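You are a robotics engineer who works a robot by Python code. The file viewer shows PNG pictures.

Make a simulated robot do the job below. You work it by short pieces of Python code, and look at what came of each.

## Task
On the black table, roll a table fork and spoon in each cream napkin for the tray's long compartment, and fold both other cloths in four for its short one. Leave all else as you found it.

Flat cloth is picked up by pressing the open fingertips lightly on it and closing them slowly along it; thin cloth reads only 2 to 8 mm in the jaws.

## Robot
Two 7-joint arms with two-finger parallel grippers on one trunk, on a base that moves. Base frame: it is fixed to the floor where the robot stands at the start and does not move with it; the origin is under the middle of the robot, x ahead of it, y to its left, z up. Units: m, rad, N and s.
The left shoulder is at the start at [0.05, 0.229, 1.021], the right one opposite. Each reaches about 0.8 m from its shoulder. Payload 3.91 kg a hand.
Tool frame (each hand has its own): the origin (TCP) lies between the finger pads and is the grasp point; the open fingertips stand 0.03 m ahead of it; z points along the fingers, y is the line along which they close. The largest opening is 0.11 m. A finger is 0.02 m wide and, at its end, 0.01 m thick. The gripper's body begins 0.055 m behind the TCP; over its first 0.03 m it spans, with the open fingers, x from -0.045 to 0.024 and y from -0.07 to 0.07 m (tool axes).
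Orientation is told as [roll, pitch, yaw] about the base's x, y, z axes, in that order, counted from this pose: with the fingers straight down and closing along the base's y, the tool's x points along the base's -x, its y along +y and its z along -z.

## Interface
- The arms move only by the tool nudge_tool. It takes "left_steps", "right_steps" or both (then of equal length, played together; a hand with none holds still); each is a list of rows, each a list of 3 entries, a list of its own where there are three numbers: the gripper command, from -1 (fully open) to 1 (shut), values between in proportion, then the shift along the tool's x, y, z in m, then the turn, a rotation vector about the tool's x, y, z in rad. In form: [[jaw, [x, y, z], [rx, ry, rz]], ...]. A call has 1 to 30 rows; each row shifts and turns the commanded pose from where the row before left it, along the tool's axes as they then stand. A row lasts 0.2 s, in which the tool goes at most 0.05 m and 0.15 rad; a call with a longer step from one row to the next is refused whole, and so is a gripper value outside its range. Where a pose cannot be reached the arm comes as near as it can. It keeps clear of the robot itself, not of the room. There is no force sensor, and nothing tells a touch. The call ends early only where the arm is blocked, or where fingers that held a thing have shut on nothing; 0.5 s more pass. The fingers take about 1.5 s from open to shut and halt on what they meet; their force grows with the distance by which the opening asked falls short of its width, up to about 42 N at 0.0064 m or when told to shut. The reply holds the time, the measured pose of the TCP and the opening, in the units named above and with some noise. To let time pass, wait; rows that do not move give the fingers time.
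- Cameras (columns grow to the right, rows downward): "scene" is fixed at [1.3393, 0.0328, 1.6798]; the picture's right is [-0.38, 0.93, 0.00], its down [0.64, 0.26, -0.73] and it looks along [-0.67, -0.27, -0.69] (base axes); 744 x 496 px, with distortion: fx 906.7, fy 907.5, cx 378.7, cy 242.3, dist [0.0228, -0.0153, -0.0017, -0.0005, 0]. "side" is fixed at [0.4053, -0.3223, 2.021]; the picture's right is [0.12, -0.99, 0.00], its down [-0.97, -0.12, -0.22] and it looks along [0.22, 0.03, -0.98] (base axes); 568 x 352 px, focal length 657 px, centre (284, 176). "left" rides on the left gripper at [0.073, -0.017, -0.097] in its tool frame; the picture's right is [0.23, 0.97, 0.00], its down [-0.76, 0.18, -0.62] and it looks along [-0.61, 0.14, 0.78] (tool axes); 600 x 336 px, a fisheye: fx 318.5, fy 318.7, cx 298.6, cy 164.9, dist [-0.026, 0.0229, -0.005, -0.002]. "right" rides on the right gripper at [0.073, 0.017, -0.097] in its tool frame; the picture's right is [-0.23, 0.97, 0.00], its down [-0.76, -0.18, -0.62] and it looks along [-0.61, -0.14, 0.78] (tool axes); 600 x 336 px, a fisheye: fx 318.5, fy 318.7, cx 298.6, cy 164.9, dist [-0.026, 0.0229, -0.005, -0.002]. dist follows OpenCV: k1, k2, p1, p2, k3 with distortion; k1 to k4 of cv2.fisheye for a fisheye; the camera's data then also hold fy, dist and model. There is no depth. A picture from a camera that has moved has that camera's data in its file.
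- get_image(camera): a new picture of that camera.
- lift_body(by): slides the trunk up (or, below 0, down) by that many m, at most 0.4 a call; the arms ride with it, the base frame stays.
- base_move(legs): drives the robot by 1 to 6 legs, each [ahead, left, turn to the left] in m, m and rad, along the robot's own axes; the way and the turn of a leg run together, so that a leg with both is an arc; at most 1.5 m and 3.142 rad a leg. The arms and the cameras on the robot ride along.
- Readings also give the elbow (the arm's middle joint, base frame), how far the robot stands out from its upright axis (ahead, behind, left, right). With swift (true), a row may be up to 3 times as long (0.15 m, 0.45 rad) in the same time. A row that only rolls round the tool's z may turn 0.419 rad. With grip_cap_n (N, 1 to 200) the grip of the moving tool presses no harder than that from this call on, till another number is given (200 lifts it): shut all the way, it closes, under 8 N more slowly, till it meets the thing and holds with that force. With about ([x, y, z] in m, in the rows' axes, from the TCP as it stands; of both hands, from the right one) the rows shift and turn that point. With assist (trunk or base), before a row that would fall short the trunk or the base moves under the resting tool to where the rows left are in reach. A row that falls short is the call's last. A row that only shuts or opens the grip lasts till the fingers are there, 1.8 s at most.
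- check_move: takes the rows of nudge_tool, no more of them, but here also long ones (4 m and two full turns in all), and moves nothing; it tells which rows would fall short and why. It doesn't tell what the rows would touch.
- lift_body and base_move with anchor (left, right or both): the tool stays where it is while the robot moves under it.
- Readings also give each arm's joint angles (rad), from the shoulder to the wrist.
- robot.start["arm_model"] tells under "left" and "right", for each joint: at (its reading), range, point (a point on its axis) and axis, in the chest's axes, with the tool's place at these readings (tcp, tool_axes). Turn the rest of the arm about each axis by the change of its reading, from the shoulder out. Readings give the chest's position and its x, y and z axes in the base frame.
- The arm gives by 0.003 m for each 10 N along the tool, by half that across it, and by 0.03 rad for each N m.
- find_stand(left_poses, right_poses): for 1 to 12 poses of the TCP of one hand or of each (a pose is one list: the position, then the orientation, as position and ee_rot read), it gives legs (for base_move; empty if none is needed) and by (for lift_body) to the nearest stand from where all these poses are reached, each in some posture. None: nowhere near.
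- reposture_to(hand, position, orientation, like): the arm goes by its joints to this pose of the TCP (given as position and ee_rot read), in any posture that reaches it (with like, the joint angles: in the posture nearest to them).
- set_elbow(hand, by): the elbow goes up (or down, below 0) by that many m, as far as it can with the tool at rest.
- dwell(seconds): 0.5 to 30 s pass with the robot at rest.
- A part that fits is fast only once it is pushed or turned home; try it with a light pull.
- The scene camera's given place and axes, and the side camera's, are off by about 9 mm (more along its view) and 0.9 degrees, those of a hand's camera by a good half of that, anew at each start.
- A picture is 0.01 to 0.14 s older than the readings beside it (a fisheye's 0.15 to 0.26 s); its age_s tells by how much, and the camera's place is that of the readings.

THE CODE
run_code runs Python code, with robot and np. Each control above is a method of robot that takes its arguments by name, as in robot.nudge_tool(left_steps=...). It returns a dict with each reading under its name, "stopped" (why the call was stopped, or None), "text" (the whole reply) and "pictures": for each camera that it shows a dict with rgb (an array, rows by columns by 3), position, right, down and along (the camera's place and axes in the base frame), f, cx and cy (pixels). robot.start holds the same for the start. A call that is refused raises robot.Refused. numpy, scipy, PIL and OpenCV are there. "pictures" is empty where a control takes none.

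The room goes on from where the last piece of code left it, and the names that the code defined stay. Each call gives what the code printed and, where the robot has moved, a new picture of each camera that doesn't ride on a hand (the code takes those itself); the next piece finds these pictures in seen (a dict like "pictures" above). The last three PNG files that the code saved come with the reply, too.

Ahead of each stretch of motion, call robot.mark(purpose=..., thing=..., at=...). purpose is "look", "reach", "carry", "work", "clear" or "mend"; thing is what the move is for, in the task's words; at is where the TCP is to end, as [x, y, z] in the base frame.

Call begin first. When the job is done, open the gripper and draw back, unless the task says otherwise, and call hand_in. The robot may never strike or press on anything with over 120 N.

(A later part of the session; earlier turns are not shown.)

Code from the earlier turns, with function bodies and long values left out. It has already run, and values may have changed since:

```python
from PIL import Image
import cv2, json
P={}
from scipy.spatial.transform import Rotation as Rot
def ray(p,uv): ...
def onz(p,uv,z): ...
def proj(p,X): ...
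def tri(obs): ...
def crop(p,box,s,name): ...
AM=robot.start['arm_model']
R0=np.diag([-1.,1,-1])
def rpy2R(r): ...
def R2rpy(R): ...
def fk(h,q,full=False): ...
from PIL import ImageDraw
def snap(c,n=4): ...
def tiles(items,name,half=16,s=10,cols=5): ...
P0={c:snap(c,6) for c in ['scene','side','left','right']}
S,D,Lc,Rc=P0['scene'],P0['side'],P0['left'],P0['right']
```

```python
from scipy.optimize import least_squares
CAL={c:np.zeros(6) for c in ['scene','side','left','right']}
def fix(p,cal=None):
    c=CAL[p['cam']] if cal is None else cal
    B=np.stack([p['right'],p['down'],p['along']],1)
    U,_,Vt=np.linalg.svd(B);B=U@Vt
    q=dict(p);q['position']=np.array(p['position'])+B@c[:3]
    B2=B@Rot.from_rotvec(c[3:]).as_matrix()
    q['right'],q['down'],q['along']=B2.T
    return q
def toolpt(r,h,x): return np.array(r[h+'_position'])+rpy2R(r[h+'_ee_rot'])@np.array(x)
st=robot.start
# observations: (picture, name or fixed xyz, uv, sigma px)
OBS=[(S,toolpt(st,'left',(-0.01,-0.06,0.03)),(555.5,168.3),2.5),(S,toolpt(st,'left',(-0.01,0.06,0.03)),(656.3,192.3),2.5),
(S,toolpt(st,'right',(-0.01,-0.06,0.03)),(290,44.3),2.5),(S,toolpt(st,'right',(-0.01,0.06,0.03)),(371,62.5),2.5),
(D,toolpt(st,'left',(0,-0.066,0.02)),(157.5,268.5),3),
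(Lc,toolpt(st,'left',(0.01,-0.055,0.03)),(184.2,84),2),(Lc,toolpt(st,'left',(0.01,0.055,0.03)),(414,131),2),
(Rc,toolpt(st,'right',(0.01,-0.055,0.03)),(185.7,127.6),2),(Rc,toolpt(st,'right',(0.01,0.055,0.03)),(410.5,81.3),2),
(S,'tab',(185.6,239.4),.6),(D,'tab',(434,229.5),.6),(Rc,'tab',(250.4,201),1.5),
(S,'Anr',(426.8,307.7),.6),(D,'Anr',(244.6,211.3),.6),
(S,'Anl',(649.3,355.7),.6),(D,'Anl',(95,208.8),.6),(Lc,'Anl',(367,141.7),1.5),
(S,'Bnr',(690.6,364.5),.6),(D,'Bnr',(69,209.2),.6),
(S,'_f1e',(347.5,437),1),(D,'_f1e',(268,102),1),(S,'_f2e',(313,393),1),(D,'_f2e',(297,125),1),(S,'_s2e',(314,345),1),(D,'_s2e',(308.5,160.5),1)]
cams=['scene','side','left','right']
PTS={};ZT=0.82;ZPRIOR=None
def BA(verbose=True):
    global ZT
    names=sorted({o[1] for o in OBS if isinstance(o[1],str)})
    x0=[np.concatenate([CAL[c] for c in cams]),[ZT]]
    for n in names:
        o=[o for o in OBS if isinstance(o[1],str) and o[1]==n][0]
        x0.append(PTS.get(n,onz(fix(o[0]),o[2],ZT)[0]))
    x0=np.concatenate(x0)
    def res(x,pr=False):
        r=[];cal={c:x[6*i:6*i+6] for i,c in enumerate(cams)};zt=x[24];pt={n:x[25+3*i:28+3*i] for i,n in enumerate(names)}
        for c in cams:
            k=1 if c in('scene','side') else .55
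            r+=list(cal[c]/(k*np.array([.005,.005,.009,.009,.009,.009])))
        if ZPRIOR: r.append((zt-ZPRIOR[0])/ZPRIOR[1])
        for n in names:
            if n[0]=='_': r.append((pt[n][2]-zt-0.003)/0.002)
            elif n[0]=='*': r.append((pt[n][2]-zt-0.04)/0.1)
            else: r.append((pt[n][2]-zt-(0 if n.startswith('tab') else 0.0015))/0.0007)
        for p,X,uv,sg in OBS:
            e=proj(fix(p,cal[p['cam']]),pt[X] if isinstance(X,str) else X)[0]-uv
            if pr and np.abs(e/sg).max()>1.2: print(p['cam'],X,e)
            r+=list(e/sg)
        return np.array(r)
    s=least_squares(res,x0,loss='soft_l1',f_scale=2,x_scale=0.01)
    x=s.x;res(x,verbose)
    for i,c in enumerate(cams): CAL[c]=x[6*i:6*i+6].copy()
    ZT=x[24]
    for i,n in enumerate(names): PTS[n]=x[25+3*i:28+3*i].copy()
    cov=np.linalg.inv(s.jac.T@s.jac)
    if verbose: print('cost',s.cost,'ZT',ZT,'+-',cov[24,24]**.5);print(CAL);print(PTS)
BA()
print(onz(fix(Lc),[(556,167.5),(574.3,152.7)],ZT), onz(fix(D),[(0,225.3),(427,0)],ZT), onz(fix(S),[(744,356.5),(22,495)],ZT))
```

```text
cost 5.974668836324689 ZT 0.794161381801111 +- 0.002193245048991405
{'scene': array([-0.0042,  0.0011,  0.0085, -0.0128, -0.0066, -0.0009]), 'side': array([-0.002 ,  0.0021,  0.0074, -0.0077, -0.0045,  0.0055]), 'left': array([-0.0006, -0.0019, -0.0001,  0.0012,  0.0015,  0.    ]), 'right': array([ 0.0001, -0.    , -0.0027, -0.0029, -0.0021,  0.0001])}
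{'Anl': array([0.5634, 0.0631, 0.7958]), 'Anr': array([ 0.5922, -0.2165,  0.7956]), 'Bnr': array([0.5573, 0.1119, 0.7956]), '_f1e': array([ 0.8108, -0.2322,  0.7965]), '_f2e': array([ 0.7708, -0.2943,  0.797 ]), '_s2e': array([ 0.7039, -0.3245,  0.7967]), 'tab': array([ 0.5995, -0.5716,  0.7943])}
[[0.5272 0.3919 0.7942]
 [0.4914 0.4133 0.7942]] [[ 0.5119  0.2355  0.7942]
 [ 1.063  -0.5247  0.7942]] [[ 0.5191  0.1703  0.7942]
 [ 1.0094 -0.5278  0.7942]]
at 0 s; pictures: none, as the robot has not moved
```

```python
PSI=0.1085;O=np.array([0.5995,-0.5716,0.0]);RT=Rot.from_euler('z',PSI).as_matrix()
def W(p): return O+np.array([0,0,ZT])+np.array(p,float)@RT.T      # table (u,v,h) -> base
def T(p): return (np.array(p,float)-O-np.array([0,0,ZT]))@RT
def ori(yaw=0,fwd=0,left=0):
    # yaw about vertical (deg, table frame), then fingers leaned forward (+u) / left (+v), deg
    return RT@Rot.from_rotvec(np.radians([left,-fwd,0])).as_matrix()@Rot.from_euler('z',yaw,degrees=True).as_matrix()@R0
def tp(p,uv,h=0): return T(onz(fix(p),uv,ZT+h))
def ik(h,pos,R,chest,hd,q0,n=80,m=0.03):
    Rc_=Rot.from_euler('z',hd).as_matrix();p=Rc_.T@(pos-chest);Rr=Rc_.T@R
    lo,hi=np.array(AM[h]['range']).T;q=np.clip(np.array(q0,float),lo+m,hi-m)
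    for i in range(n):
        t,Rt,pts,ax=fk(h,q,True)
        e=np.r_[p-t,0.3*Rot.from_matrix(Rr@Rt.T).as_rotvec()]
        if np.linalg.norm(e)<3e-4:break
        J=np.r_[np.cross(ax,t-pts).T,0.3*ax.T]
        for k in range(3):
            dq=J.T@np.linalg.solve(J@J.T+1e-4*np.eye(6),e)
            bad=((q<=lo+m+1e-6)&(dq<0))|((q>=hi-m-1e-6)&(dq>0))
            if not bad.any():break
            J[:,bad]=0
        dq*=min(1,0.3/np.abs(dq).max());q=np.clip(q+dq,lo+m,hi-m)
    return q,np.linalg.norm(e),fk(h,q,True)[2][3]
for n,uv in dict(A_nr=(244.6,211.3),A_nl=(95,208.8),A_fl=(107.5,68.5),A_fr=(250,70.3),B_nr=(69,209.2),B_fr=(82,69),fork1end=(268,102),fork1tip=(267,199),spoon1end=(329,10),spoon1tip=(321,97),fork2end=(297,125),fork2tip=(399,125),spoon2end=(308.5,160.5),spoon2tip=(409,154),red=(265,49),gray=(385,29)).items(): print(n,tp(D,uv)[0])
print('Bnl',tp(Lc,(556,167.5)))
qR=[0.9,1.2,-0.6,1.7,1.8,-1.5,0.3];qR=st['right_joint angles'];qL=st['left_joint angles']
for bv in (0.51,0.66):
  for cz in (1.02,1.14):
    ch=W([-0.22,bv,0]);ch[2]=cz
    print('stand',bv,cz)
    for h,p,y in [('right',(0.14,0.17,.03),90),('right',(0.34,0.27,.03),0),('right',(0.13,0.34,.03),0),('right',(0.11,0.5,.03),90),('right',(0.11,0.83,.03),90),('right',(0.03,0.37,.03),90),('right',(0.31,0.37,.03),90),('left',(0.03,0.62,.03),-90),('left',(0.31,0.62,.03),-90),('right',(0.03,0.70,.03),90),('right',(0.31,0.70,.03),90),('left',(0.03,0.96,.03),-90),('left',(0.31,0.96,.03),-90),('left',(0.42,0.8,.05),-90)]:
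        q,e,el=ik(h,W(p),ori(y),ch,PSI,qR if h=='right' else qL)
        print('  ',h,p,y,round(e,3),q.round(2),el.round(2))
```

```text
A_nr [0.0314 0.3539 0.    ]
A_nl [0.0333 0.6358 0.    ]
A_fl [0.3138 0.6314 0.    ]
A_fr [0.3125 0.35   0.    ]
B_nr [0.0321 0.6847 0.    ]
B_fr [0.3123 0.6817 0.    ]
fork1end [0.2472 0.3134 0.    ]
fork1tip [0.0553 0.3122 0.    ]
spoon1end [0.4424 0.1939 0.    ]
spoon1tip [0.2584 0.2102 0.    ]
fork2end [0.2011 0.2566 0.    ]
fork2tip [0.2029 0.0597 0.    ]
spoon2end [0.1307 0.2342 0.    ]
spoon2tip [0.1453 0.0421 0.    ]
red [0.3575 0.3212 0.    ]
gray [0.4022 0.0823 0.    ]
Bnl [[0.0324 0.9657 0.    ]]
stand 0.51 1.02
   right (0.14, 0.17, 0.03) 90 0.0 [-0.57  1.98  0.38  2.14  1.75 -1.2  -0.85] [ 0.14 -0.51  0.1 ]
   right (0.34, 0.27, 0.03) 0 0.022 [-1.12  2.54  0.83  1.42  2.03 -1.16  0.59] [ 0.29 -0.39  0.1 ]
   right (0.13, 0.34, 0.03) 0 0.0 [-0.82  2.54  0.69  2.23  1.89 -0.93  1.24] [ 0.25 -0.4   0.17]
   right (0.11, 0.5, 0.03) 90 0.085 [-1.12  2.54  1.17  2.26  1.77 -1.1  -0.03] [ 0.29 -0.39  0.11]
   right (0.11, 0.83, 0.03) 90 0.368 [-1.12  2.54  1.31  2.35  1.68 -0.8   0.19] [ 0.29 -0.39  0.11]
   right (0.03, 0.37, 0.03) 90 0.014 [-1.02  2.49  1.    2.48  1.72 -1.11  0.1 ] [ 0.27 -0.4   0.13]
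   right (0.31, 0.37, 0.03) 90 0.054 [-1.12  2.54  0.96  1.66  1.92 -1.13 -0.69] [ 0.29 -0.39  0.1 ]
   left (0.03, 0.62, 0.03) -90 0.002 [ 1.63  0.66 -1.66  2.48  1.57 -1.5   0.25] [0.31 0.4  0.01]
   left (0.31, 0.62, 0.03) -90 0.0 [ 1.62  0.44 -1.67  1.39  1.63 -1.5  -0.62] [0.34 0.34 0.01]
   right (0.03, 0.7, 0.03) 90 0.256 [-1.12  2.54  1.28  2.32  1.89 -0.91  0.01] [ 0.29 -0.39  0.11]
   right (0.31, 0.7, 0.03) 90 0.295 [-1.12  2.54  1.15  1.9   1.93 -0.86 -0.44] [ 0.29 -0.39  0.11]
   left (0.03, 0.96, 0.03) -90 0.0 [ 1.68  1.93 -1.68  2.25  1.54 -1.59 -1.25] [-0.04  0.53 -0.01]
   left (0.31, 0.96, 0.03) -90 0.0 [ 1.62  1.01 -1.68  1.18  1.62 -1.52 -1.4 ] [0.23 0.48 0.01]
   left (0.42, 0.8, 0.05) -90 0.0 [ 1.62  0.41 -1.66  0.62  1.65 -1.57 -1.36] [0.34 0.33 0.01]
stand 0.51 1.14
   right (0.14, 0.17, 0.03) 90 0.0 [-0.98  2.11  0.35  2.04  1.54 -0.83 -0.73] [ 0.2  -0.49  0.08]
   right (0.34, 0.27, 0.03) 0 0.074 [-1.12  2.54  0.56  1.58  2.03 -0.78  0.61] [ 0.29 -0.4   0.1 ]
   right (0.13, 0.34, 0.03) 0 0.021 [-1.12  2.54  0.6   2.18  1.5  -0.77  1.42] [ 0.29 -0.4   0.1 ]
   right (0.11, 0.5, 0.03) 90 0.131 [-1.12  2.54  0.84  2.29  1.54 -0.81 -0.  ] [ 0.29 -0.39  0.1 ]
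   right (0.11, 0.83, 0.03) 90 0.401 [-1.12  2.54  1.1   2.36  1.55 -0.66  0.17] [ 0.29 -0.39  0.11]
   right (0.03, 0.37, 0.03) 90 0.039 [-1.12  2.54  0.6   2.48  1.22 -0.81  0.25] [ 0.29 -0.4   0.1 ]
   right (0.31, 0.37, 0.03) 90 0.102 [-1.12  2.54  0.69  1.77  1.86 -0.79 -0.66] [ 0.29 -0.4   0.1 ]
   left (0.03, 0.62, 0.03) -90 0.0 [ 1.47  0.6  -2.02  2.38  1.13 -1.3   0.28] [ 0.31  0.39 -0.04]
   left (0.31, 0.62, 0.03) -90 0.0 [ 1.45  0.39 -1.79  1.3   1.53 -1.28 -0.64] [ 0.34  0.33 -0.04]
   right (0.03, 0.7, 0.03) 90 0.292 [-1.12  2.54  1.02  2.37  1.71 -0.72  0.02] [ 0.29 -0.39  0.11]
   right (0.31, 0.7, 0.03) 90 0.329 [-1.12  2.54  0.97  1.95  1.89 -0.7  -0.46] [ 0.29 -0.39  0.1 ]
   left (0.03, 0.96, 0.03) -90 0.0 [ 1.47  1.83 -1.95  2.16  1.31 -1.16 -1.19] [-0.01  0.53 -0.  ]
   left (0.31, 0.96, 0.03) -90 0.0 [ 1.42  0.95 -1.76  1.08  1.64 -1.25 -1.43] [ 0.24  0.47 -0.03]
   left (0.42, 0.8, 0.05) -90 0.0 [ 1.42  0.33 -1.69  0.47  1.66 -1.37 -1.43] [ 0.35  0.31 -0.05]
stand 0.66 1.02
   right (0.14, 0.17, 0.03) 90 0.0 [-0.09  1.41  0.2   1.82  1.44 -1.72 -1.35] [ 0.07 -0.54 -0.05]
   right (0.34, 0.27, 0.03) 0 0.0 [-1.1   2.47  0.58  1.14  2.24 -1.17  0.14] [ 0.28 -0.41  0.1 ]
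   right (0.13, 0.34, 0.03) 0 0.0 [-0.52  2.09  0.29  2.2   1.8  -1.09  0.78] [ 0.15 -0.5   0.13]
   right (0.11, 0.5, 0.03) 90 0.0 [-0.83  2.54  0.73  2.29  1.85 -0.94 -0.24] [ 0.25 -0.39  0.17]
   right (0.11, 0.83, 0.03) 90 0.238 [-1.12  2.54  1.28  2.35  1.68 -0.93  0.16] [ 0.29 -0.39  0.11]
   right (0.03, 0.37, 0.03) 90 0.022 [ 0.44  1.4  -0.41  2.48  1.54 -1.72 -0.59] [ 0.09 -0.53 -0.05]
   right (0.31, 0.37, 0.03) 90 0.0 [-1.08  2.47  0.74  1.45  2.05 -1.16 -1.06] [ 0.28 -0.41  0.11]
   left (0.03, 0.62, 0.03) -90 0.0 [ 1.68  0.09 -1.67  2.11  1.62 -1.44  0.44] [0.36 0.24 0.03]
   left (0.31, 0.62, 0.03) -90 0.0 [ 1.61 -0.01 -1.67  1.03  1.66 -1.51 -0.54] [0.36 0.21 0.01]
   right (0.03, 0.7, 0.03) 90 0.126 [-1.12  2.54  1.25  2.43  1.76 -1.06  0.17] [ 0.29 -0.39  0.11]
   right (0.31, 0.7, 0.03) 90 0.176 [-1.12  2.54  1.1   1.87  1.85 -1.   -0.43] [ 0.29 -0.39  0.11]
   left (0.03, 0.96, 0.03) -90 0.019 [ 1.43  1.54 -1.46  2.48  1.58 -1.57 -0.63] [ 0.08  0.54 -0.  ]
   left (0.31, 0.96, 0.03) -90 0.0 [ 1.62  0.85 -1.67  1.44  1.61 -1.52 -0.99] [0.27 0.45 0.01]
   left (0.42, 0.8, 0.05) -90 0.0 [ 1.62  0.13 -1.66  0.57  1.66 -1.57 -1.13] [0.36 0.25 0.01]
stand 0.66 1.14
   right (0.14, 0.17, 0.03) 90 0.0 [-0.03  1.36 -0.18  1.74  1.32 -1.4  -1.37] [ 0.07 -0.53 -0.07]
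   right (0.34, 0.27, 0.03) 0 0.043 [-1.12  2.54  0.27  1.32  2.41 -0.75  0.1 ] [ 0.29 -0.4   0.09]
   right (0.13, 0.34, 0.03) 0 0.0 [-0.97  2.17  0.34  2.1   1.51 -0.79  0.95] [ 0.21 -0.48  0.09]
   right (0.11, 0.5, 0.03) 90 0.025 [-1.12  2.54  0.61  2.24  1.44 -0.78 -0.06] [ 0.29 -0.4   0.1 ]
   right (0.11, 0.83, 0.03) 90 0.275 [-1.12  2.54  1.01  2.38  1.48 -0.74  0.19] [ 0.29 -0.39  0.11]
   right (0.03, 0.37, 0.03) 90 0.0 [-0.11  1.24 -0.35  2.45  1.01 -1.55 -0.64] [ 0.06 -0.52 -0.11]
   right (0.31, 0.37, 0.03) 90 0.039 [-1.12  2.54  0.46  1.55  2.11 -0.76 -1.06] [ 0.29 -0.4   0.1 ]
   left (0.03, 0.62, 0.03) -90 0.0 [ 1.5   0.04 -1.95  2.02  1.33 -1.26  0.46] [ 0.36  0.22 -0.03]
   left (0.31, 0.62, 0.03) -90 0.0 [ 1.42 -0.06 -1.79  0.92  1.58 -1.31 -0.58] [ 0.35  0.19 -0.05]
   right (0.03, 0.7, 0.03) 90 0.17 [-1.12  2.54  0.89  2.46  1.47 -0.8   0.19] [ 0.29 -0.39  0.1 ]
   right (0.31, 0.7, 0.03) 90 0.217 [-1.12  2.54  0.87  1.92  1.79 -0.77 -0.44] [ 0.29 -0.39  0.1 ]
   left (0.03, 0.96, 0.03) -90 0.0 [ 1.44  1.47 -2.01  2.44  1.1  -1.22 -0.51] [ 0.1   0.54 -0.02]
   left (0.31, 0.96, 0.03) -90 0.0 [ 1.45  0.79 -1.79  1.35  1.55 -1.26 -1.  ] [ 0.28  0.44 -0.03]
   left (0.42, 0.8, 0.05) -90 0.0 [ 1.42  0.05 -1.71  0.4   1.64 -1.38 -1.22] [ 0.36  0.22 -0.05]
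at 0 s; pictures: none, as the robot has not moved
```

```python
qR=[1.6,0.6,-1.6,1.6,1.6,-1.5,0.0]
t,Rr=fk('right',qR);print(t,R2rpy(Rr), fk('left',qR)[0],R2rpy(fk('left',qR)[1]))
for bv in (0.62,):
  for cz in (1.14,):
    ch=W([-0.21,bv,0]);ch[2]=cz
    for h,p,y in [('right',(0.14,0.12,.03),90),('right',(0.20,0.14,.03),90),('right',(0.34,0.20,.03),0),('right',(0.13,0.31,.03),0),('right',(0.11,0.5,.03),90),('right',(0.11,0.80,.03),90),('right',(0.03,0.37,.03),90),('right',(0.31,0.37,.03),90),('left',(0.03,0.62,.03),-90),('left',(0.31,0.62,.03),-90),('right',(0.03,0.70,.03),90),('right',(0.0,0.70,.03),90),('right',(0.31,0.70,.03),90),('left',(0.03,0.96,.03),-90),('left',(0.31,0.96,.03),-90),('left',(0.42,0.8,.05),-90),('left',(0.11,0.5,.03),-90)]:
        q,e,el=ik(h,W(p),ori(y),ch,PSI,qR)
        print('  ',h,p,y,round(e,3),q.round(2),el.round(2))
```

```text
[ 0.501  -0.1363 -0.186 ] [ 0.0056 -0.0574  0.9991] [ 0.5011  0.1362 -0.186 ] [-0.0055 -0.0574 -0.9992]
   right (0.14, 0.12, 0.03) 90 0.0 [ 1.38  1.55 -1.78  1.74  1.49 -1.18 -1.36] [ 0.08 -0.54 -0.01]
   right (0.2, 0.14, 0.03) 90 0.0 [ 1.38  1.36 -1.75  1.59  1.52 -1.21 -1.33] [ 0.13 -0.53 -0.02]
   right (0.34, 0.2, 0.03) 0 0.0 [ 1.38  0.86 -1.67  1.04  1.59 -1.29  0.18] [ 0.26 -0.45 -0.04]
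   right (0.13, 0.31, 0.03) 0 0.0 [ 1.36  1.29 -1.8   2.15  1.28 -1.25  0.91] [ 0.15 -0.52 -0.03]
   right (0.11, 0.5, 0.03) 90 0.0 [ 1.38  0.69 -1.83  2.18  1.22 -1.35 -0.02] [ 0.3  -0.41 -0.05]
   right (0.11, 0.8, 0.03) 90 0.0 [ 1.36 -0.32 -1.79  1.32  1.41 -1.38  0.11] [ 0.33 -0.11 -0.06]
   right (0.03, 0.37, 0.03) 90 0.006 [ 1.37  1.27 -1.98  2.48  1.05 -1.27 -0.27] [ 0.16 -0.52 -0.03]
   right (0.31, 0.37, 0.03) 90 0.0 [ 1.4   0.74 -1.71  1.43  1.48 -1.3  -0.86] [ 0.29 -0.42 -0.04]
   left (0.03, 0.62, 0.03) -90 0.0 [ 1.36  0.21 -1.87  2.16  1.2  -1.41  0.44] [ 0.35  0.27 -0.07]
   left (0.31, 0.62, 0.03) -90 0.0 [ 1.39  0.11 -1.71  1.12  1.48 -1.35 -0.53] [ 0.35  0.24 -0.06]
   right (0.03, 0.7, 0.03) 90 0.0 [ 1.36 -0.05 -1.85  1.91  1.28 -1.4   0.45] [ 0.35 -0.19 -0.07]
   right (0.0, 0.7, 0.03) 90 0.0 [ 1.35 -0.09 -1.86  1.97  1.26 -1.42  0.55] [ 0.35 -0.18 -0.07]
   right (0.31, 0.7, 0.03) 90 0.0 [ 1.37 -0.17 -1.71  0.81  1.5  -1.36 -0.57] [ 0.35 -0.16 -0.06]
   left (0.03, 0.96, 0.03) -90 0.0 [ 1.32  1.63 -1.9   2.42  1.13 -1.19 -0.7 ] [ 0.05  0.54 -0.01]
   left (0.31, 0.96, 0.03) -90 0.0 [ 1.39  0.89 -1.7   1.36  1.51 -1.28 -1.08] [ 0.26  0.46 -0.04]
   left (0.42, 0.8, 0.05) -90 0.0 [ 1.41  0.23 -1.65  0.64  1.57 -1.38 -1.16] [ 0.35  0.28 -0.05]
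   left (0.11, 0.5, 0.03) -90 0.0 [ 1.38 -0.12 -1.79  1.58  1.37 -1.37  0.17] [ 0.35  0.17 -0.06]
at 0 s; pictures: none, as the robot has not moved
```

```python
LAST={}
def keep(r,show=True):
    for k,v in r.items():
        if k not in('pictures','text'): LAST[k]=v
    if show: print(r['text'])
    return r
keep(robot.start,False)
tgt=W([-0.21,0.62,0]);d=tgt[:2]-np.array(LAST['robot x, y, heading'][:2])
c,s_=np.cos(PSI/2),np.sin(PSI/2);leg=[c*d[0]+s_*d[1],-s_*d[0]+c*d[1],PSI]
robot.mark(purpose='reach',thing='spoon and fork on the black table',at=[float(x) for x in W([0.157,0.177,0.35])])
keep(robot.lift_body(by=0.12),False)
keep(robot.base_move(legs=[[float(x) for x in leg]]))
P1={c:snap(c,4) for c in cams}
def big(p,name,s=2,box=None,rot=False):
    im=Image.fromarray(p['rgb'])
    if box: im=im.crop(box)
    im=im.resize((int(im.width*s),int(im.height*s)),Image.BICUBIC)
    (im.rotate(180) if rot else im).save(name)
big(P1['left'],'a.png');big(P1['right'],'b.png')
```

```text
t: 4.5
left_position: [0.7898, 0.0283, 1.1196]
left_ee_rot: [-0.007, 0.003, 0.103]
left_grip_width: 0.1099
left_joint angles: [1.967, 0.065, -1.578, 1.246, 1.948, -1.705, 1.206]
left_elbow: [0.64, 0.286, 1.2598]
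right_position: [0.7406, -0.3798, 1.1456]
right_ee_rot: [0.005, 0.009, 0.103]
right_grip_width: 0.1099
right_joint angles: [-0.063, 2.042, 0.297, 1.709, 2.079, -1.714, 0.262]
right_elbow: [0.4589, -0.4689, 1.285]
trunk travel left (down, up): [-0.361, 0.142]
robot x, y, heading: [0.3324, 0.0256, 0.099]
stands out: [0.5, 0.3, 0.3, 0.57]
chest position: [0.329, 0.0224, 1.1407]
chest axes: [[0.9945, 0.1044, -0.0003], [-0.1044, 0.9945, 0.0], [0.0003, 0.0, 1.0]]
at 5 s; pictures: scene, side, a.png, b.png
```

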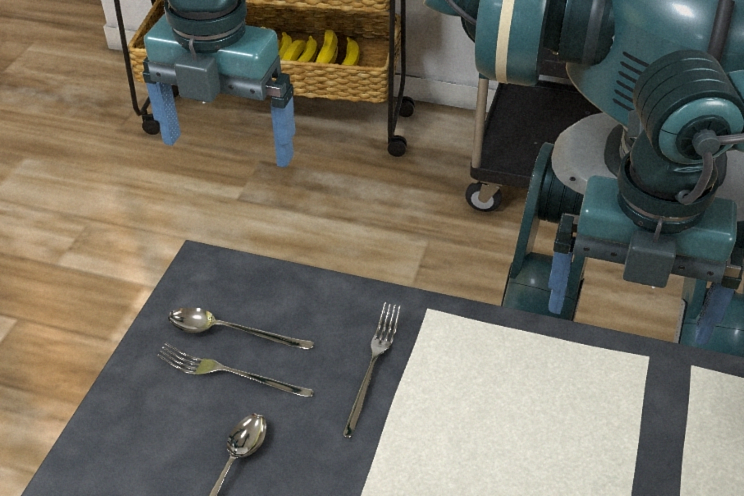

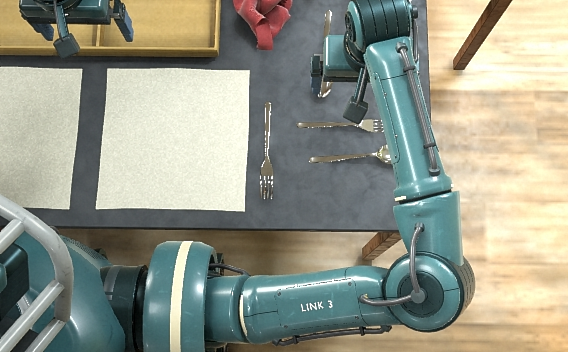

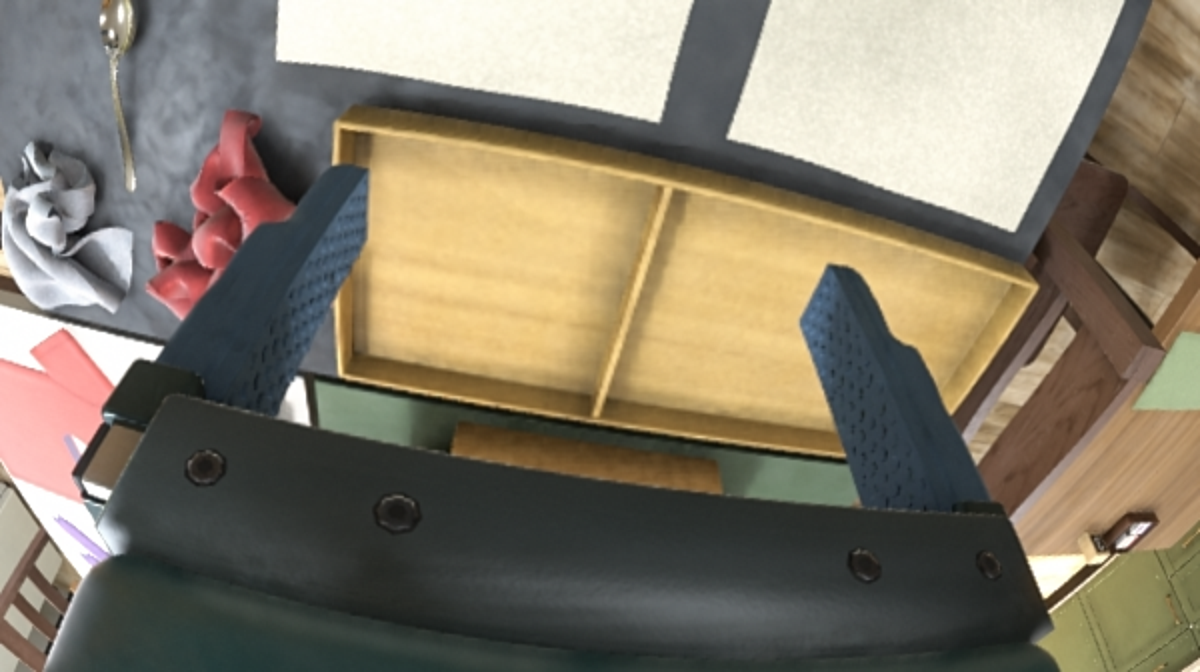

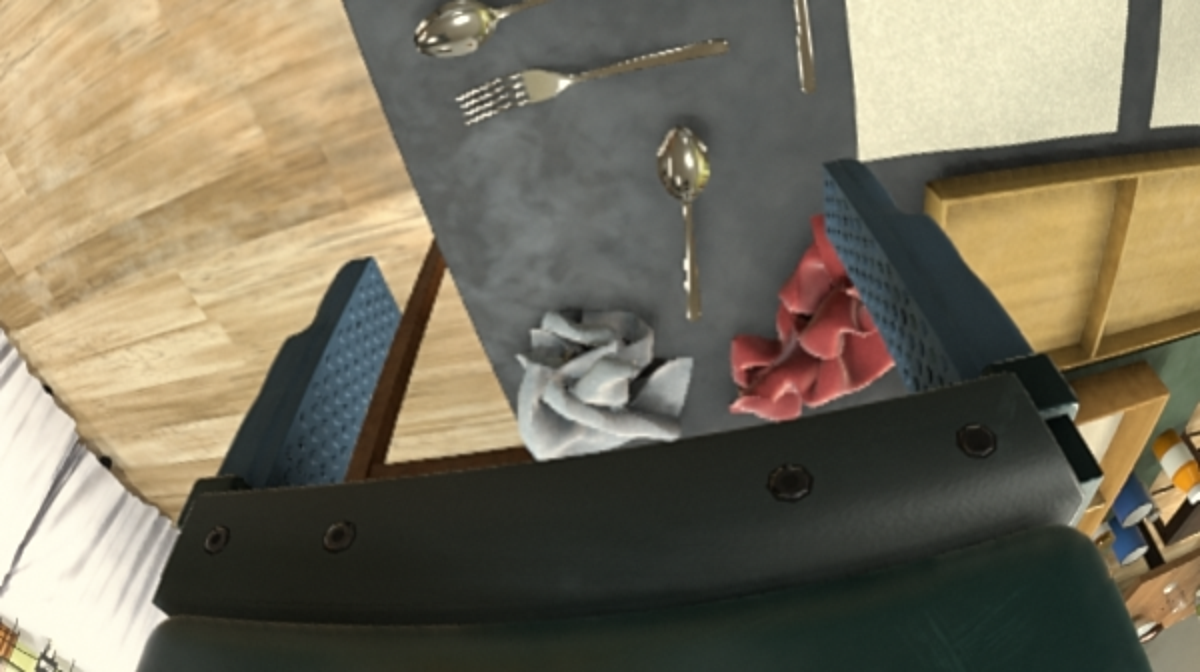

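```python
L1,R1,S1,D1=P1['left'],P1['right'],P1['scene'],P1['side']
def corner(p,uv,w=4):
    g=cv2.cvtColor(p['rgb'],cv2.COLOR_RGB2GRAY).astype(np.float32)
    c=np.array([[uv]],np.float32);cv2.cornerSubPix(g,c,(w,w),(-1,-1),(3,40,0.01));return tuple(float(x) for x in c[0,0])
cand=[(L1,'Afr',(138,30)),(L1,'Afl',(330,61)),(L1,'Bfr',(363.5,68)),(L1,'Bfl',(507.5,115.5)),(R1,'Afr',(429.5,80)),(R1,'Afl',(559,65.5)),(R1,'Bfr',(575.5,63.5)),(D,'Afr',(249.5,70.3)),(D,'Afl',(107.5,68.5)),(D,'Bfr',(82,69))]
cand=[(p,n,corner(p,uv,3)) for p,n,uv in cand]
cand2=[(L1,'*tnr',(166.5,61)),(R1,'*tnr',(462.5,92)),(D,'*tnr',(219,48.5)),(L1,'*tfr',(169,187)),(L1,'*tnl',(519,142)),(L1,'_s1e',(66,95)),(R1,'_s1e',(347,159.5)),(D,'_s1e',(329,10)),(R1,'_f2e',(364,22.5)),(R1,'_f1e',(404,46.5))]
tiles([(p,uv,n) for p,n,uv in cand+cand2],'a.png',half=14,s=10)
tiles([(S1,(169,145),'Rf-'),(S1,(283,166),'Rf+'),(S1,(555,313),'Lf-'),(S1,(704,345),'Lf+')],'b.png',half=14,s=10)
big(R1,'c.png',5,(245,95,465,240))
```

```text
at 5 s; pictures: a.png, b.png, c.png
```

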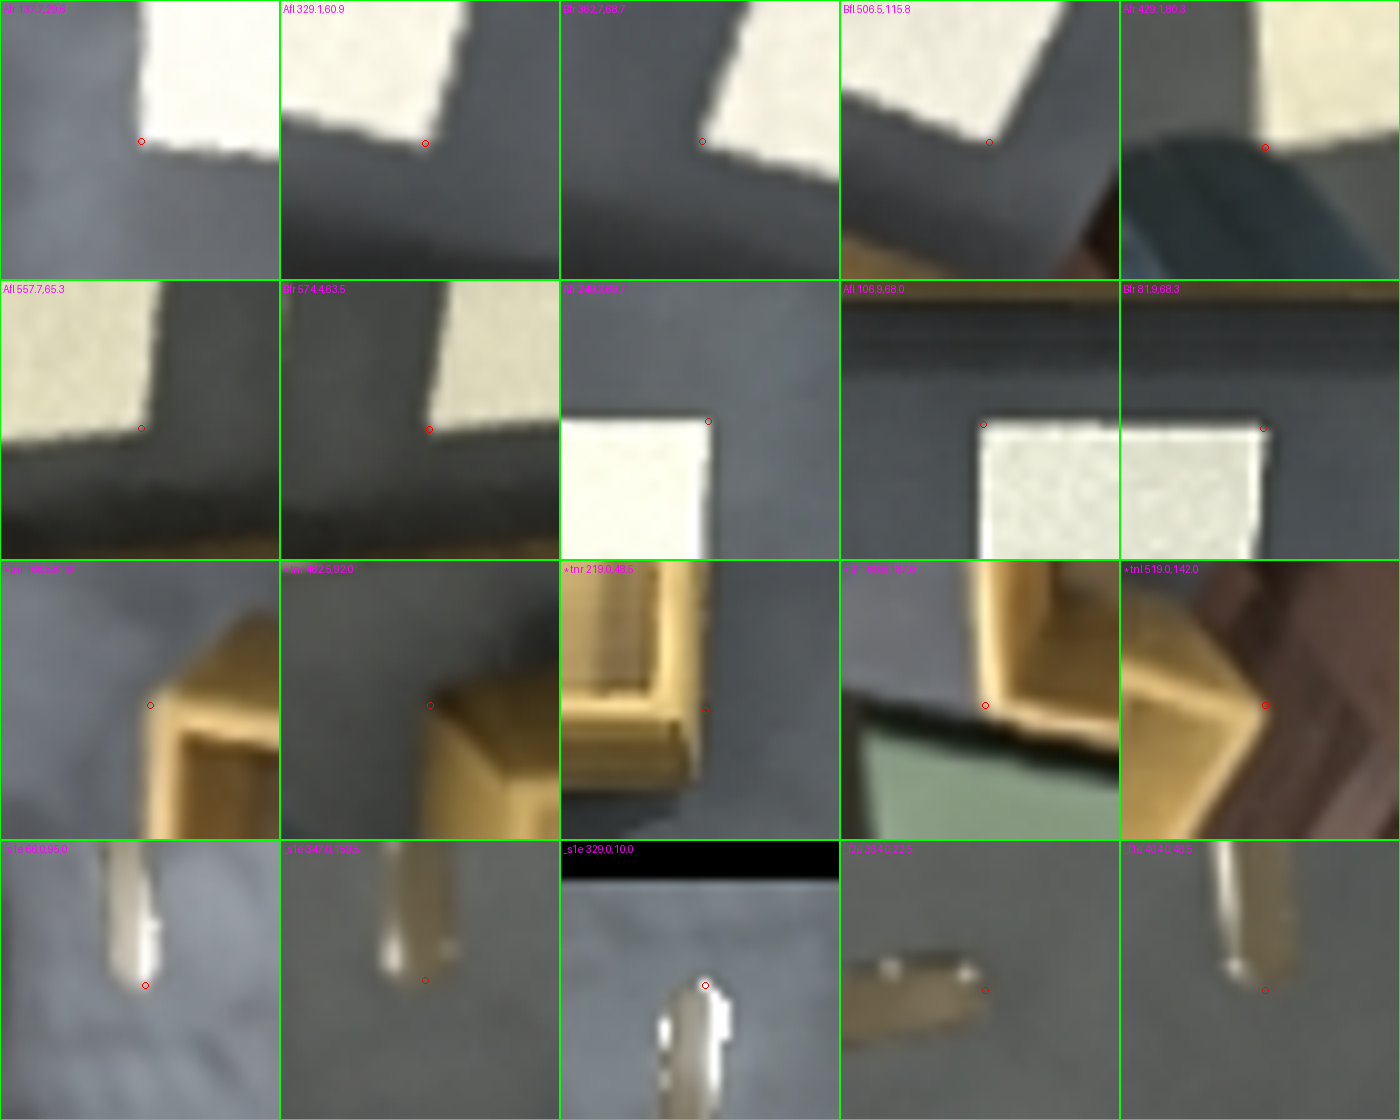

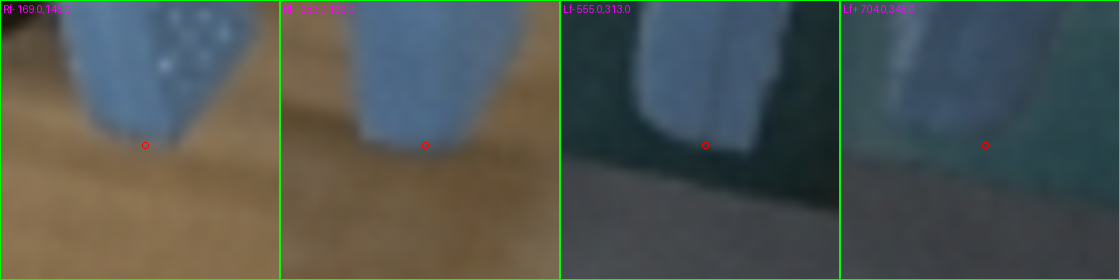

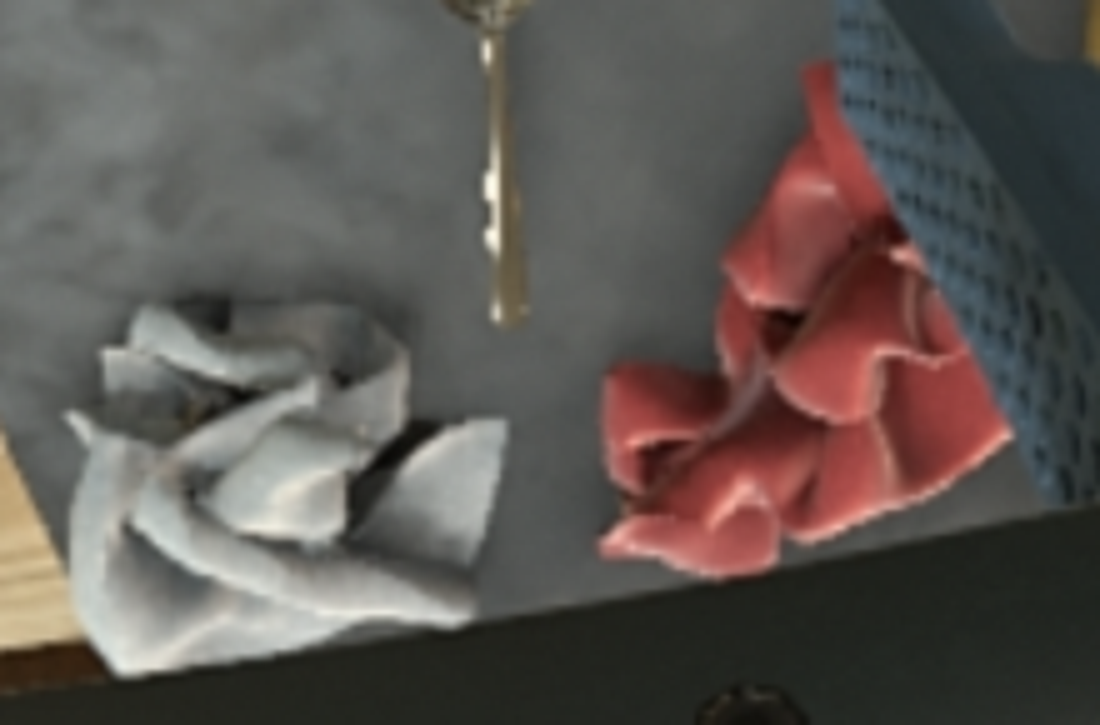

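```python
for p,n,uv in cand: OBS.append((p,n,uv,1.0 if p is D else 1.5))
OBS+=[(L1,'*tnr',(167.2,59.5),1.5),(R1,'*tnr',(470,98.5),2),(D,'*tnr',(218.6,49.5),1),(L1,'*tfr',(169,187.5),1.5),(L1,'_s1e',(65.3,95.4),1.5),(R1,'_s1e',(346.5,159.8),1.5),(D,'_s1e',(328.5,9.3),1),(R1,'_f2e',(364,23),1.5),(R1,'_f1e',(404,46.8),1.5)]
r1=dict(LAST)
OBS+=[(S1,toolpt(r1,'right',(-0.01,-0.055,0.03)),(172,145.3),3),(S1,toolpt(r1,'right',(-0.01,0.055,0.03)),(276.6,165.5),3),(S1,toolpt(r1,'left',(-0.01,-0.055,0.03)),(559.6,313.6),3)]
BA()
for n,x in PTS.items(): print(n,T(x))
ht=T(PTS['*tnr'])[2]
print('tray',tp(L1,[(167.2,59.5),(169,187.5),(519.3,142.8),(335,93),(298,208)],ht))
print('far edge',tp(L1,[(158,186),(30,157),(400,226)],0))
def topview(p,u0,u1,v0,v1,h=0,ppm=1500,grid=0.05,name=None,marks=()):
    us=np.arange(u1,u0,-1/ppm);vs=np.arange(v1,v0,-1/ppm)
    U,V=np.meshgrid(us,vs,indexing='ij');X=W(np.stack([U.ravel(),V.ravel(),np.full(U.size,h)],1))
    m=proj(fix(p),X).reshape(U.shape+(2,)).astype(np.float32)
    im=Image.fromarray(cv2.remap(p['rgb'],m[...,0],m[...,1],cv2.INTER_CUBIC));d=ImageDraw.Draw(im)
    if grid:
        for u in np.arange(np.ceil(u0/grid)*grid,u1,grid):
            d.text((2,(u1-u)*ppm-5),f'{u:.2f}',fill=(0,255,255))
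            for v in np.arange(np.ceil(v0/grid)*grid,v1,grid):
                x,y=(v1-v)*ppm,(u1-u)*ppm;d.line((x-3,y,x+3,y),fill=(0,200,255));d.line((x,y-3,x,y+3),fill=(0,200,255))
        for v in np.arange(np.ceil(v0/grid)*grid,v1,grid): d.text(((v1-v)*ppm-10,2),f'{v:.2f}',fill=(0,255,255))
    for u,v in marks:
        x,y=(v1-v)*ppm,(u1-u)*ppm;d.ellipse((x-4,y-4,x+4,y+4),outline=(255,0,255))
    if name: im.save(name)
    return im
topview(D,0,0.47,0,0.42,h=0.005,ppm=2200,name='a.png');topview(R1,0.1,0.65,-0.02,0.45,h=0.005,ppm=2000,name='b.png');topview(S,0,0.42,0,0.42,h=0.005,ppm=2200,name='c.png')
```

```text
cost 10.511751581695245 ZT 0.7946809450692638 +- 0.0018572453724924939
{'scene': array([-0.0015,  0.0012,  0.0082, -0.013 , -0.0083, -0.0015]), 'side': array([-0.0027,  0.0015,  0.0081, -0.0075, -0.0048,  0.0043]), 'left': array([-0.0007, -0.0016, -0.0008,  0.0025,  0.0026,  0.0023]), 'right': array([ 0.0003, -0.0002, -0.0025, -0.0041, -0.0038, -0.0019])}
{'Anl': array([0.5635, 0.0638, 0.7963]), 'Anr': array([ 0.5928, -0.2155,  0.7962]), 'Bnr': array([0.5575, 0.1126, 0.7961]), '_f1e': array([ 0.8117, -0.2308,  0.7975]), '_f2e': array([ 0.7719, -0.2925,  0.7982]), '_s2e': array([ 0.7045, -0.3233,  0.7972]), 'tab': array([ 0.6004, -0.5707,  0.7948]), '*tfr': array([ 1.1224, -0.095 ,  0.8347]), '*tnr': array([ 0.8957, -0.1245,  0.8251]), 'Afl': array([0.8436, 0.0912, 0.7962]), 'Afr': array([ 0.873 , -0.1871,  0.7962]), 'Bfl': array([0.8078, 0.4177, 0.7962]), 'Bfr': array([0.8373, 0.1401, 0.7962]), '_s1e': array([ 1.0179, -0.328 ,  0.7972])}
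Anl [0.033  0.6356 0.0016]
Anr [0.0319 0.3547 0.0015]
Bnr [0.0324 0.6847 0.0014]
_f1e [0.2478 0.3158 0.0028]
_f2e [0.2016 0.2588 0.0035]
_s2e [0.1312 0.2354 0.0025]
tab [0.0009 0.0008 0.0001]
*tfr [0.5715 0.4171 0.04  ]
*tnr [0.3429 0.4124 0.0304]
Afl [0.3145 0.6325 0.0015]
Afr [0.3135 0.3526 0.0015]
Bfl [0.3142 0.9609 0.0015]
Bfr [0.3135 0.6818 0.0015]
_s1e [0.4424 0.1968 0.0025]
tray [[0.3435 0.4131 0.0304]
 [0.5813 0.4136 0.0304]
 [0.3434 0.9967 0.0304]
 [0.3484 0.6468 0.0304]
 [0.5743 0.6466 0.0304]]
far edge [[0.6145 0.379  0.    ]
 [0.6161 0.0424 0.    ]
 [0.6145 0.8754 0.    ]]
at 5 s; pictures: a.png, b.png, c.png
```

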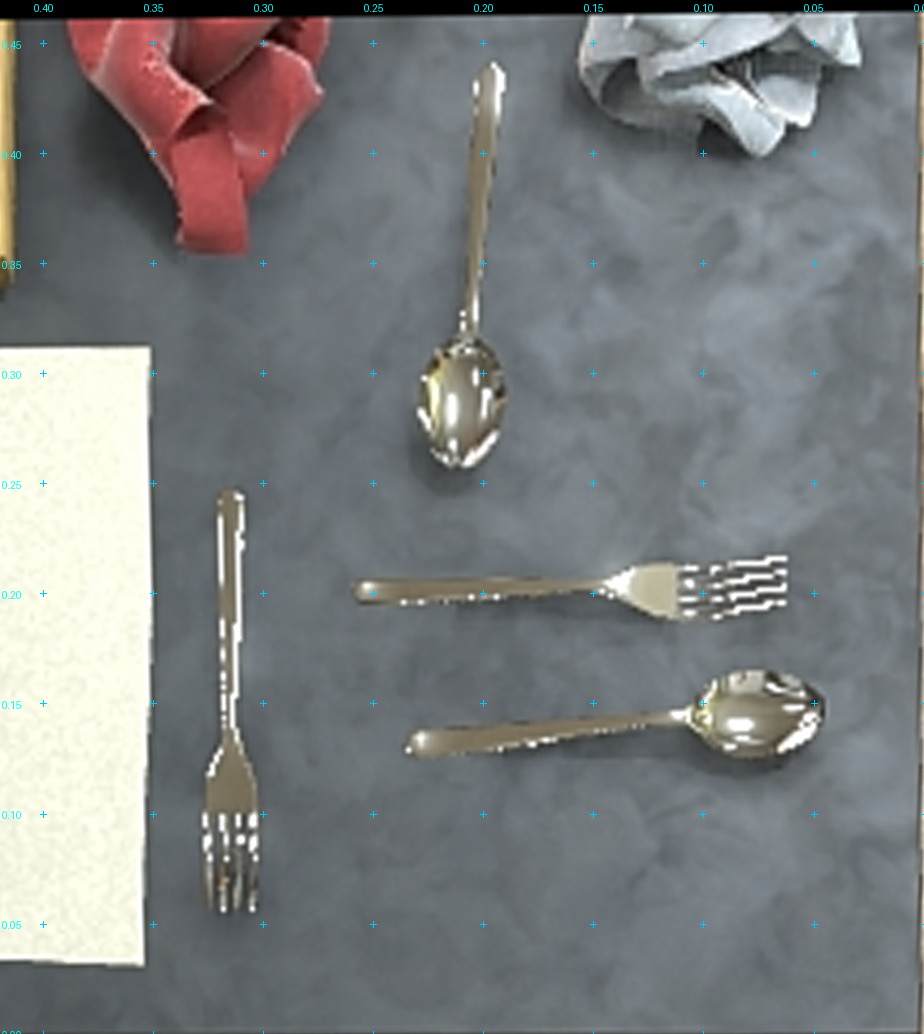

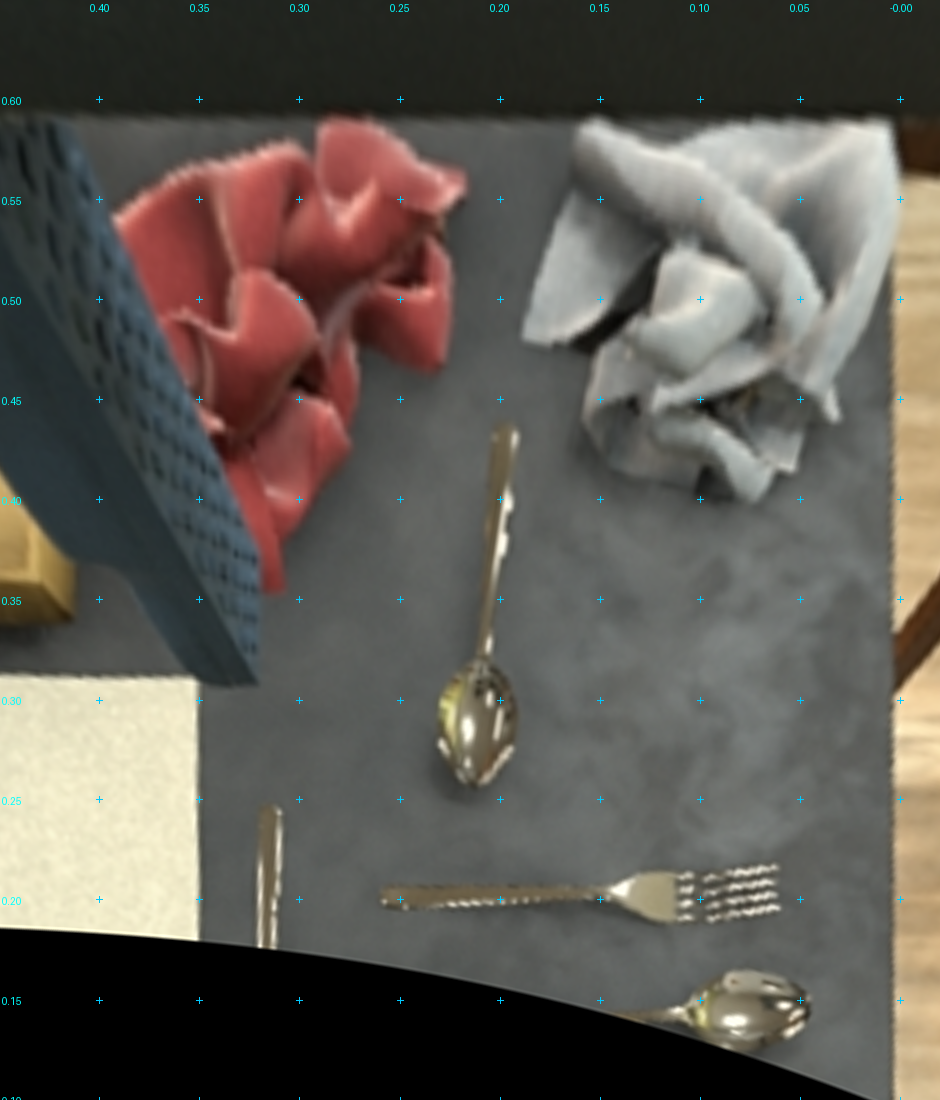

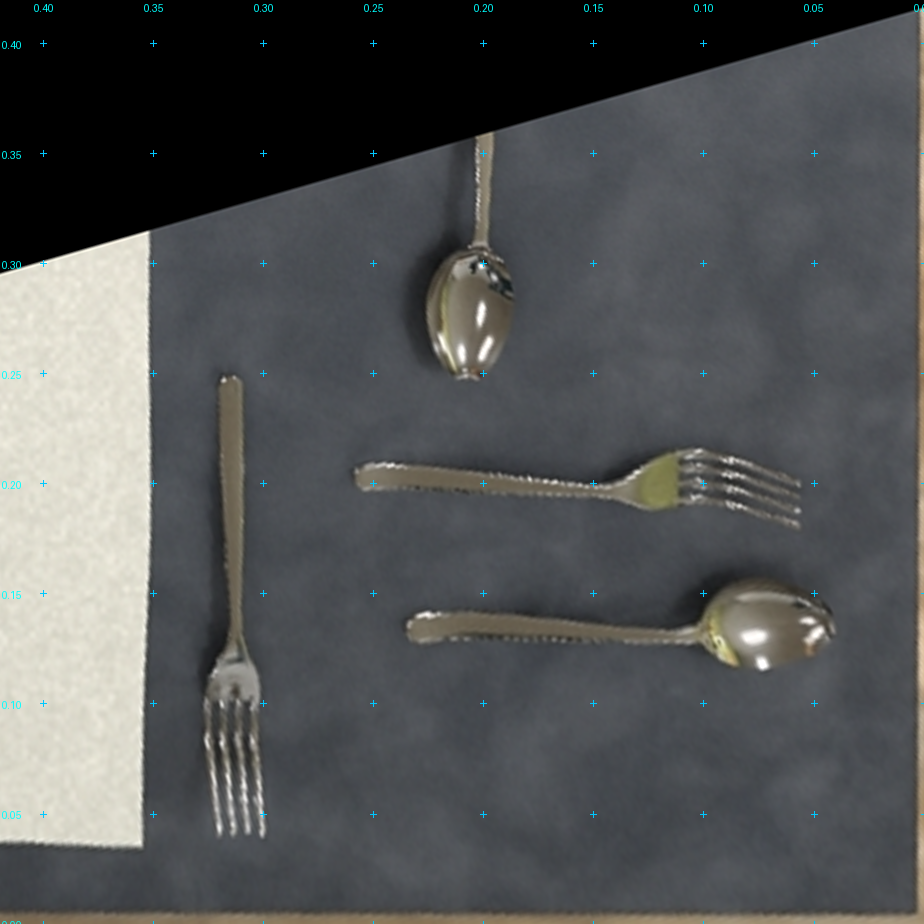

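```python
from scipy.interpolate import PchipInterpolator
from scipy.spatial.transform import Slerp
CMD={}
def meas(h): return np.array(LAST[h+'_position']),rpy2R(LAST[h+'_ee_rot'])
def tip(h):
    p,R=meas(h);return T(p+0.03*R[:,2])
def sync(h,w=None):
    p,R=meas(h);CMD[h]=[p,R,CMD[h][2] if (w is None and h in CMD) else (w if w is not None else 0.11)]
def cmdtip(h): return T(CMD[h][0]+0.03*CMD[h][1][:,2])
def jaw(w): return float(np.clip(1-2*w/0.11,-1,1))
def path(h,keys,ds=0.04,n=None,ease=True,dr=0.13):
    # keys: (tip uvh, R or None, opening or None); returns [(tcp,R,w)]
    ps=[cmdtip(h)];Rs=[CMD[h][1]];ws=[CMD[h][2]]
    for k in keys:
        k=list(k)+[None]*(3-len(k))
        ps.append(np.array(k[0],float) if k[0] is not None else ps[-1]);Rs.append(k[1] if k[1] is not None else Rs[-1]);ws.append(k[2] if k[2] is not None else ws[-1])
    ps=np.array(ps);rr=Rot.from_matrix(Rs)
    seg=np.maximum.reduce([np.linalg.norm(np.diff(ps,axis=0),axis=1)/ds,(rr[:-1].inv()*rr[1:]).magnitude()/dr,np.abs(np.diff(ws))/0.016,np.full(len(keys),1e-3)])
    s=np.r_[0,np.cumsum(seg)];f=PchipInterpolator(s,ps);sl=Slerp(s,rr)
    N=n or max(1,int(np.ceil(s[-1]+(1 if ease and s[-1]>1 else 0))))
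    while True:
        wt=np.ones(N)
        if ease and N>=3: wt[0]=wt[-1]=0.5
        ss=np.minimum(np.cumsum(wt)/wt.sum()*s[-1],s[-1])
        out=[]
        for x in ss:
            R=sl(x).as_matrix();out.append((W(f(x))-0.03*R[:,2],R,float(np.interp(x,s,ws))))
        rows=torows(h,out)
        if n or all(np.linalg.norm(r[1])<0.0495 and np.linalg.norm(r[2])<0.149 for r in rows): return out
        N+=1
def torows(h,out):
    p,R,_=CMD[h];rows=[]
    for q,Q,w in out:
        rows.append([jaw(w),[float(x) for x in R.T@(q-p)],[float(x) for x in Rot.from_matrix(R.T@Q).as_rotvec()]]);p,R=q,Q
    return rows
def status(hs=('left','right')):
    for h in hs:
        e=Rot.from_matrix(meas(h)[1]@CMD[h][1].T).as_rotvec()
        print(h,'tip',tip(h),'meas-cmd mm',((tip(h)-cmdtip(h))*1000).round(1),'rot',(RT.T@e).round(3),'w',LAST[h+'_grip_width'],'q',LAST[h+'_joint angles'])
def play(outs,check=True,dry=False,quiet=False,**kw):
    N=len(next(iter(outs.values())))
    for a in range(0,N,30):
        args={h+'_steps':torows(h,o[a:a+30]) for h,o in outs.items()}
        if check or dry:
            c=robot.check_move(**args)
            if dry: print(N,c['text']);return c
            if 'short' in c['text'] and 'none' not in c['text'].lower(): print('CHECK:',c['text']);raise RuntimeError('check')
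        r=keep(robot.nudge_tool(**args,**kw),False)
        for h,o in outs.items(): CMD[h]=list(o[min(a+30,N)-1])
        if r['stopped']:
            print('STOPPED',r['text'])
            for h in outs: sync(h)
            status(outs);raise RuntimeError('stopped')
    if not quiet: print('t',LAST['t'],'rows',N);status(outs)
    return r
def go(left=None,right=None,ds=0.04,ease=True,dr=0.13,n=None,**kw):
    ks={h:k for h,k in (('left',left),('right',right)) if k}
    N=n or max(len(path(h,k,ds,None,ease,dr)) for h,k in ks.items())
    return play({h:path(h,k,ds,N,ease,dr) for h,k in ks.items()},**kw)
def mark(purpose,thing,at): robot.mark(purpose=purpose,thing=thing,at=[float(x) for x in W(np.array(at)+[0,0,0.03])])
def chest(): return np.array(LAST['chest position']),np.arctan2(LAST['chest axes'][0][1],LAST['chest axes'][0][0])
sync('left');sync('right')
ch,hd=chest();print(T(ch),hd)
pF=W([0.153,0.3145,0.13])
q,e,el=ik('right',pF,ori(0),ch,hd,qR);print(q,e,el)
q0=np.array(LAST['right_joint angles'])
for a in np.linspace(0,1,7):
    t,Rr,pts,ax=fk('right',q0+(q-q0)*a,True);Rz=Rot.from_euler('z',hd).as_matrix()
    print(T(ch+Rz@t),R2rpy(Rr),T(ch+Rz@pts[3]))
qF=q
go(left=[((0.06,0.72,0.14),ori(-90),0.045)],dry=True)
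```

```text
[-0.2046  0.6198  0.346 ] 0.10459427985991741
[ 1.576   1.296  -1.6706  2.1756  1.5179 -1.4921  0.8777] 1.4585209418664808e-06 [ 0.1532 -0.5219 -0.0015]
[0.1608 0.1757 0.3507] [ 0.0047  0.0086 -0.0014] [-0.1283  0.1169  0.4904]
[0.1351 0.1442 0.3015] [ 0.0375  0.0157 -0.1665] [-0.1589  0.0989  0.4526]
[0.1243 0.1463 0.2455] [ 0.0837  0.0413 -0.2488] [-0.1687  0.0868  0.4092]
[0.128  0.1766 0.1955] [ 0.1187  0.0649 -0.2526] [-0.1576  0.0809  0.3695]
[0.1391 0.2241 0.1599] [ 0.1247  0.0679 -0.1957] [-0.1298  0.0811  0.3421]
[0.1489 0.2747 0.1393] [ 0.0877  0.0442 -0.1024] [-0.0921  0.0868  0.333 ]
[0.153  0.3145 0.13  ] [ 0.     -0.      0.0039] [-0.0534  0.0973  0.3446]
14 every row is in reach
at 5 s; pictures: scene, side
```

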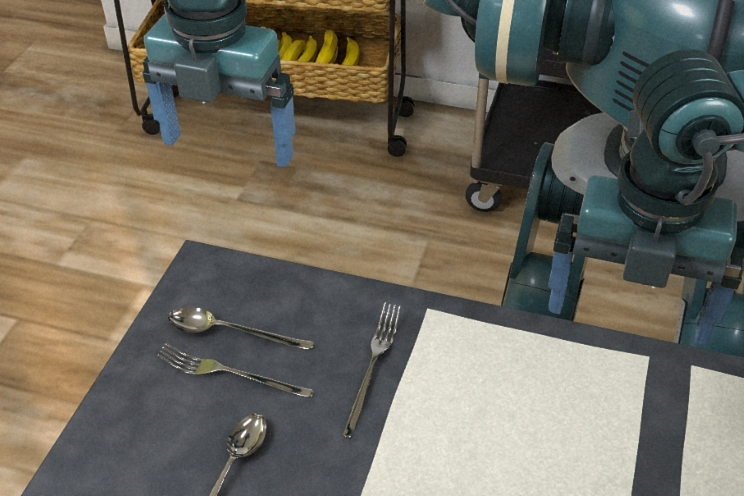

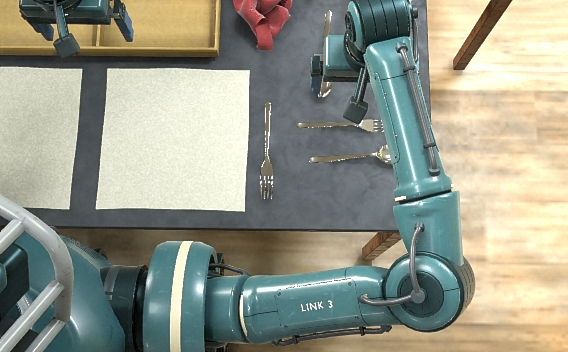

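```python
mark('reach','table fork',(0.153,0.3145,0.003))
keep(robot.reposture_to(hand='right',position=[float(x) for x in pF],orientation=[float(x) for x in R2rpy(ori(0))],like=[float(x) for x in qF]),False)
sync('right');status(['right'])
go(right=[((0.153,0.3145,0.04),ori(0),0.04)])
p=snap('right');S2=snap('scene');R2=p;r2=dict(LAST)
def show(p,name,pts=(),s=2,box=None):
    im=Image.fromarray(p['rgb']);x0=y0=0
    if box: im=im.crop(box);x0,y0=box[:2]
    im=im.resize((int(im.width*s),int(im.height*s)),Image.BICUBIC);d=ImageDraw.Draw(im)
    if len(pts):
        for i,(x,y) in enumerate(proj(fix(p),W(np.array(pts)))):
            x=(x-x0+.5)*s;y=(y-y0+.5)*s;d.ellipse((x-3,y-3,x+3,y+3),outline=(255,0,255));d.text((x+4,y),str(i),fill=(255,0,255))
    im.save(name)
tR=tip('right')
pts=[(0.153,0.3145,0.009),(0.2478,0.3158,0.003),(0.11,0.3145,0.005),tR+[0,0.02,0],tR+[0,-0.02,0]]
show(p,'a.png',pts);show(S2,'b.png',pts,4,(280,250,480,450))
```

```text
right tip [0.1533 0.3146 0.1003] meas-cmd mm [0. 0. 0.] rot [0. 0. 0.] w 0.1099 q [1.527, 1.297, -1.614, 2.176, 1.511, -1.508, 0.878]
t 9.8 rows 6
right tip [0.1532 0.3149 0.0396] meas-cmd mm [ 0.2  0.4 -0.4] rot [-0.002  0.002 -0.   ] w 0.0403 q [1.393, 1.267, -1.677, 2.136, 1.375, -1.37, 0.887]
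at 10 s; pictures: scene, side, a.png, b.png
```

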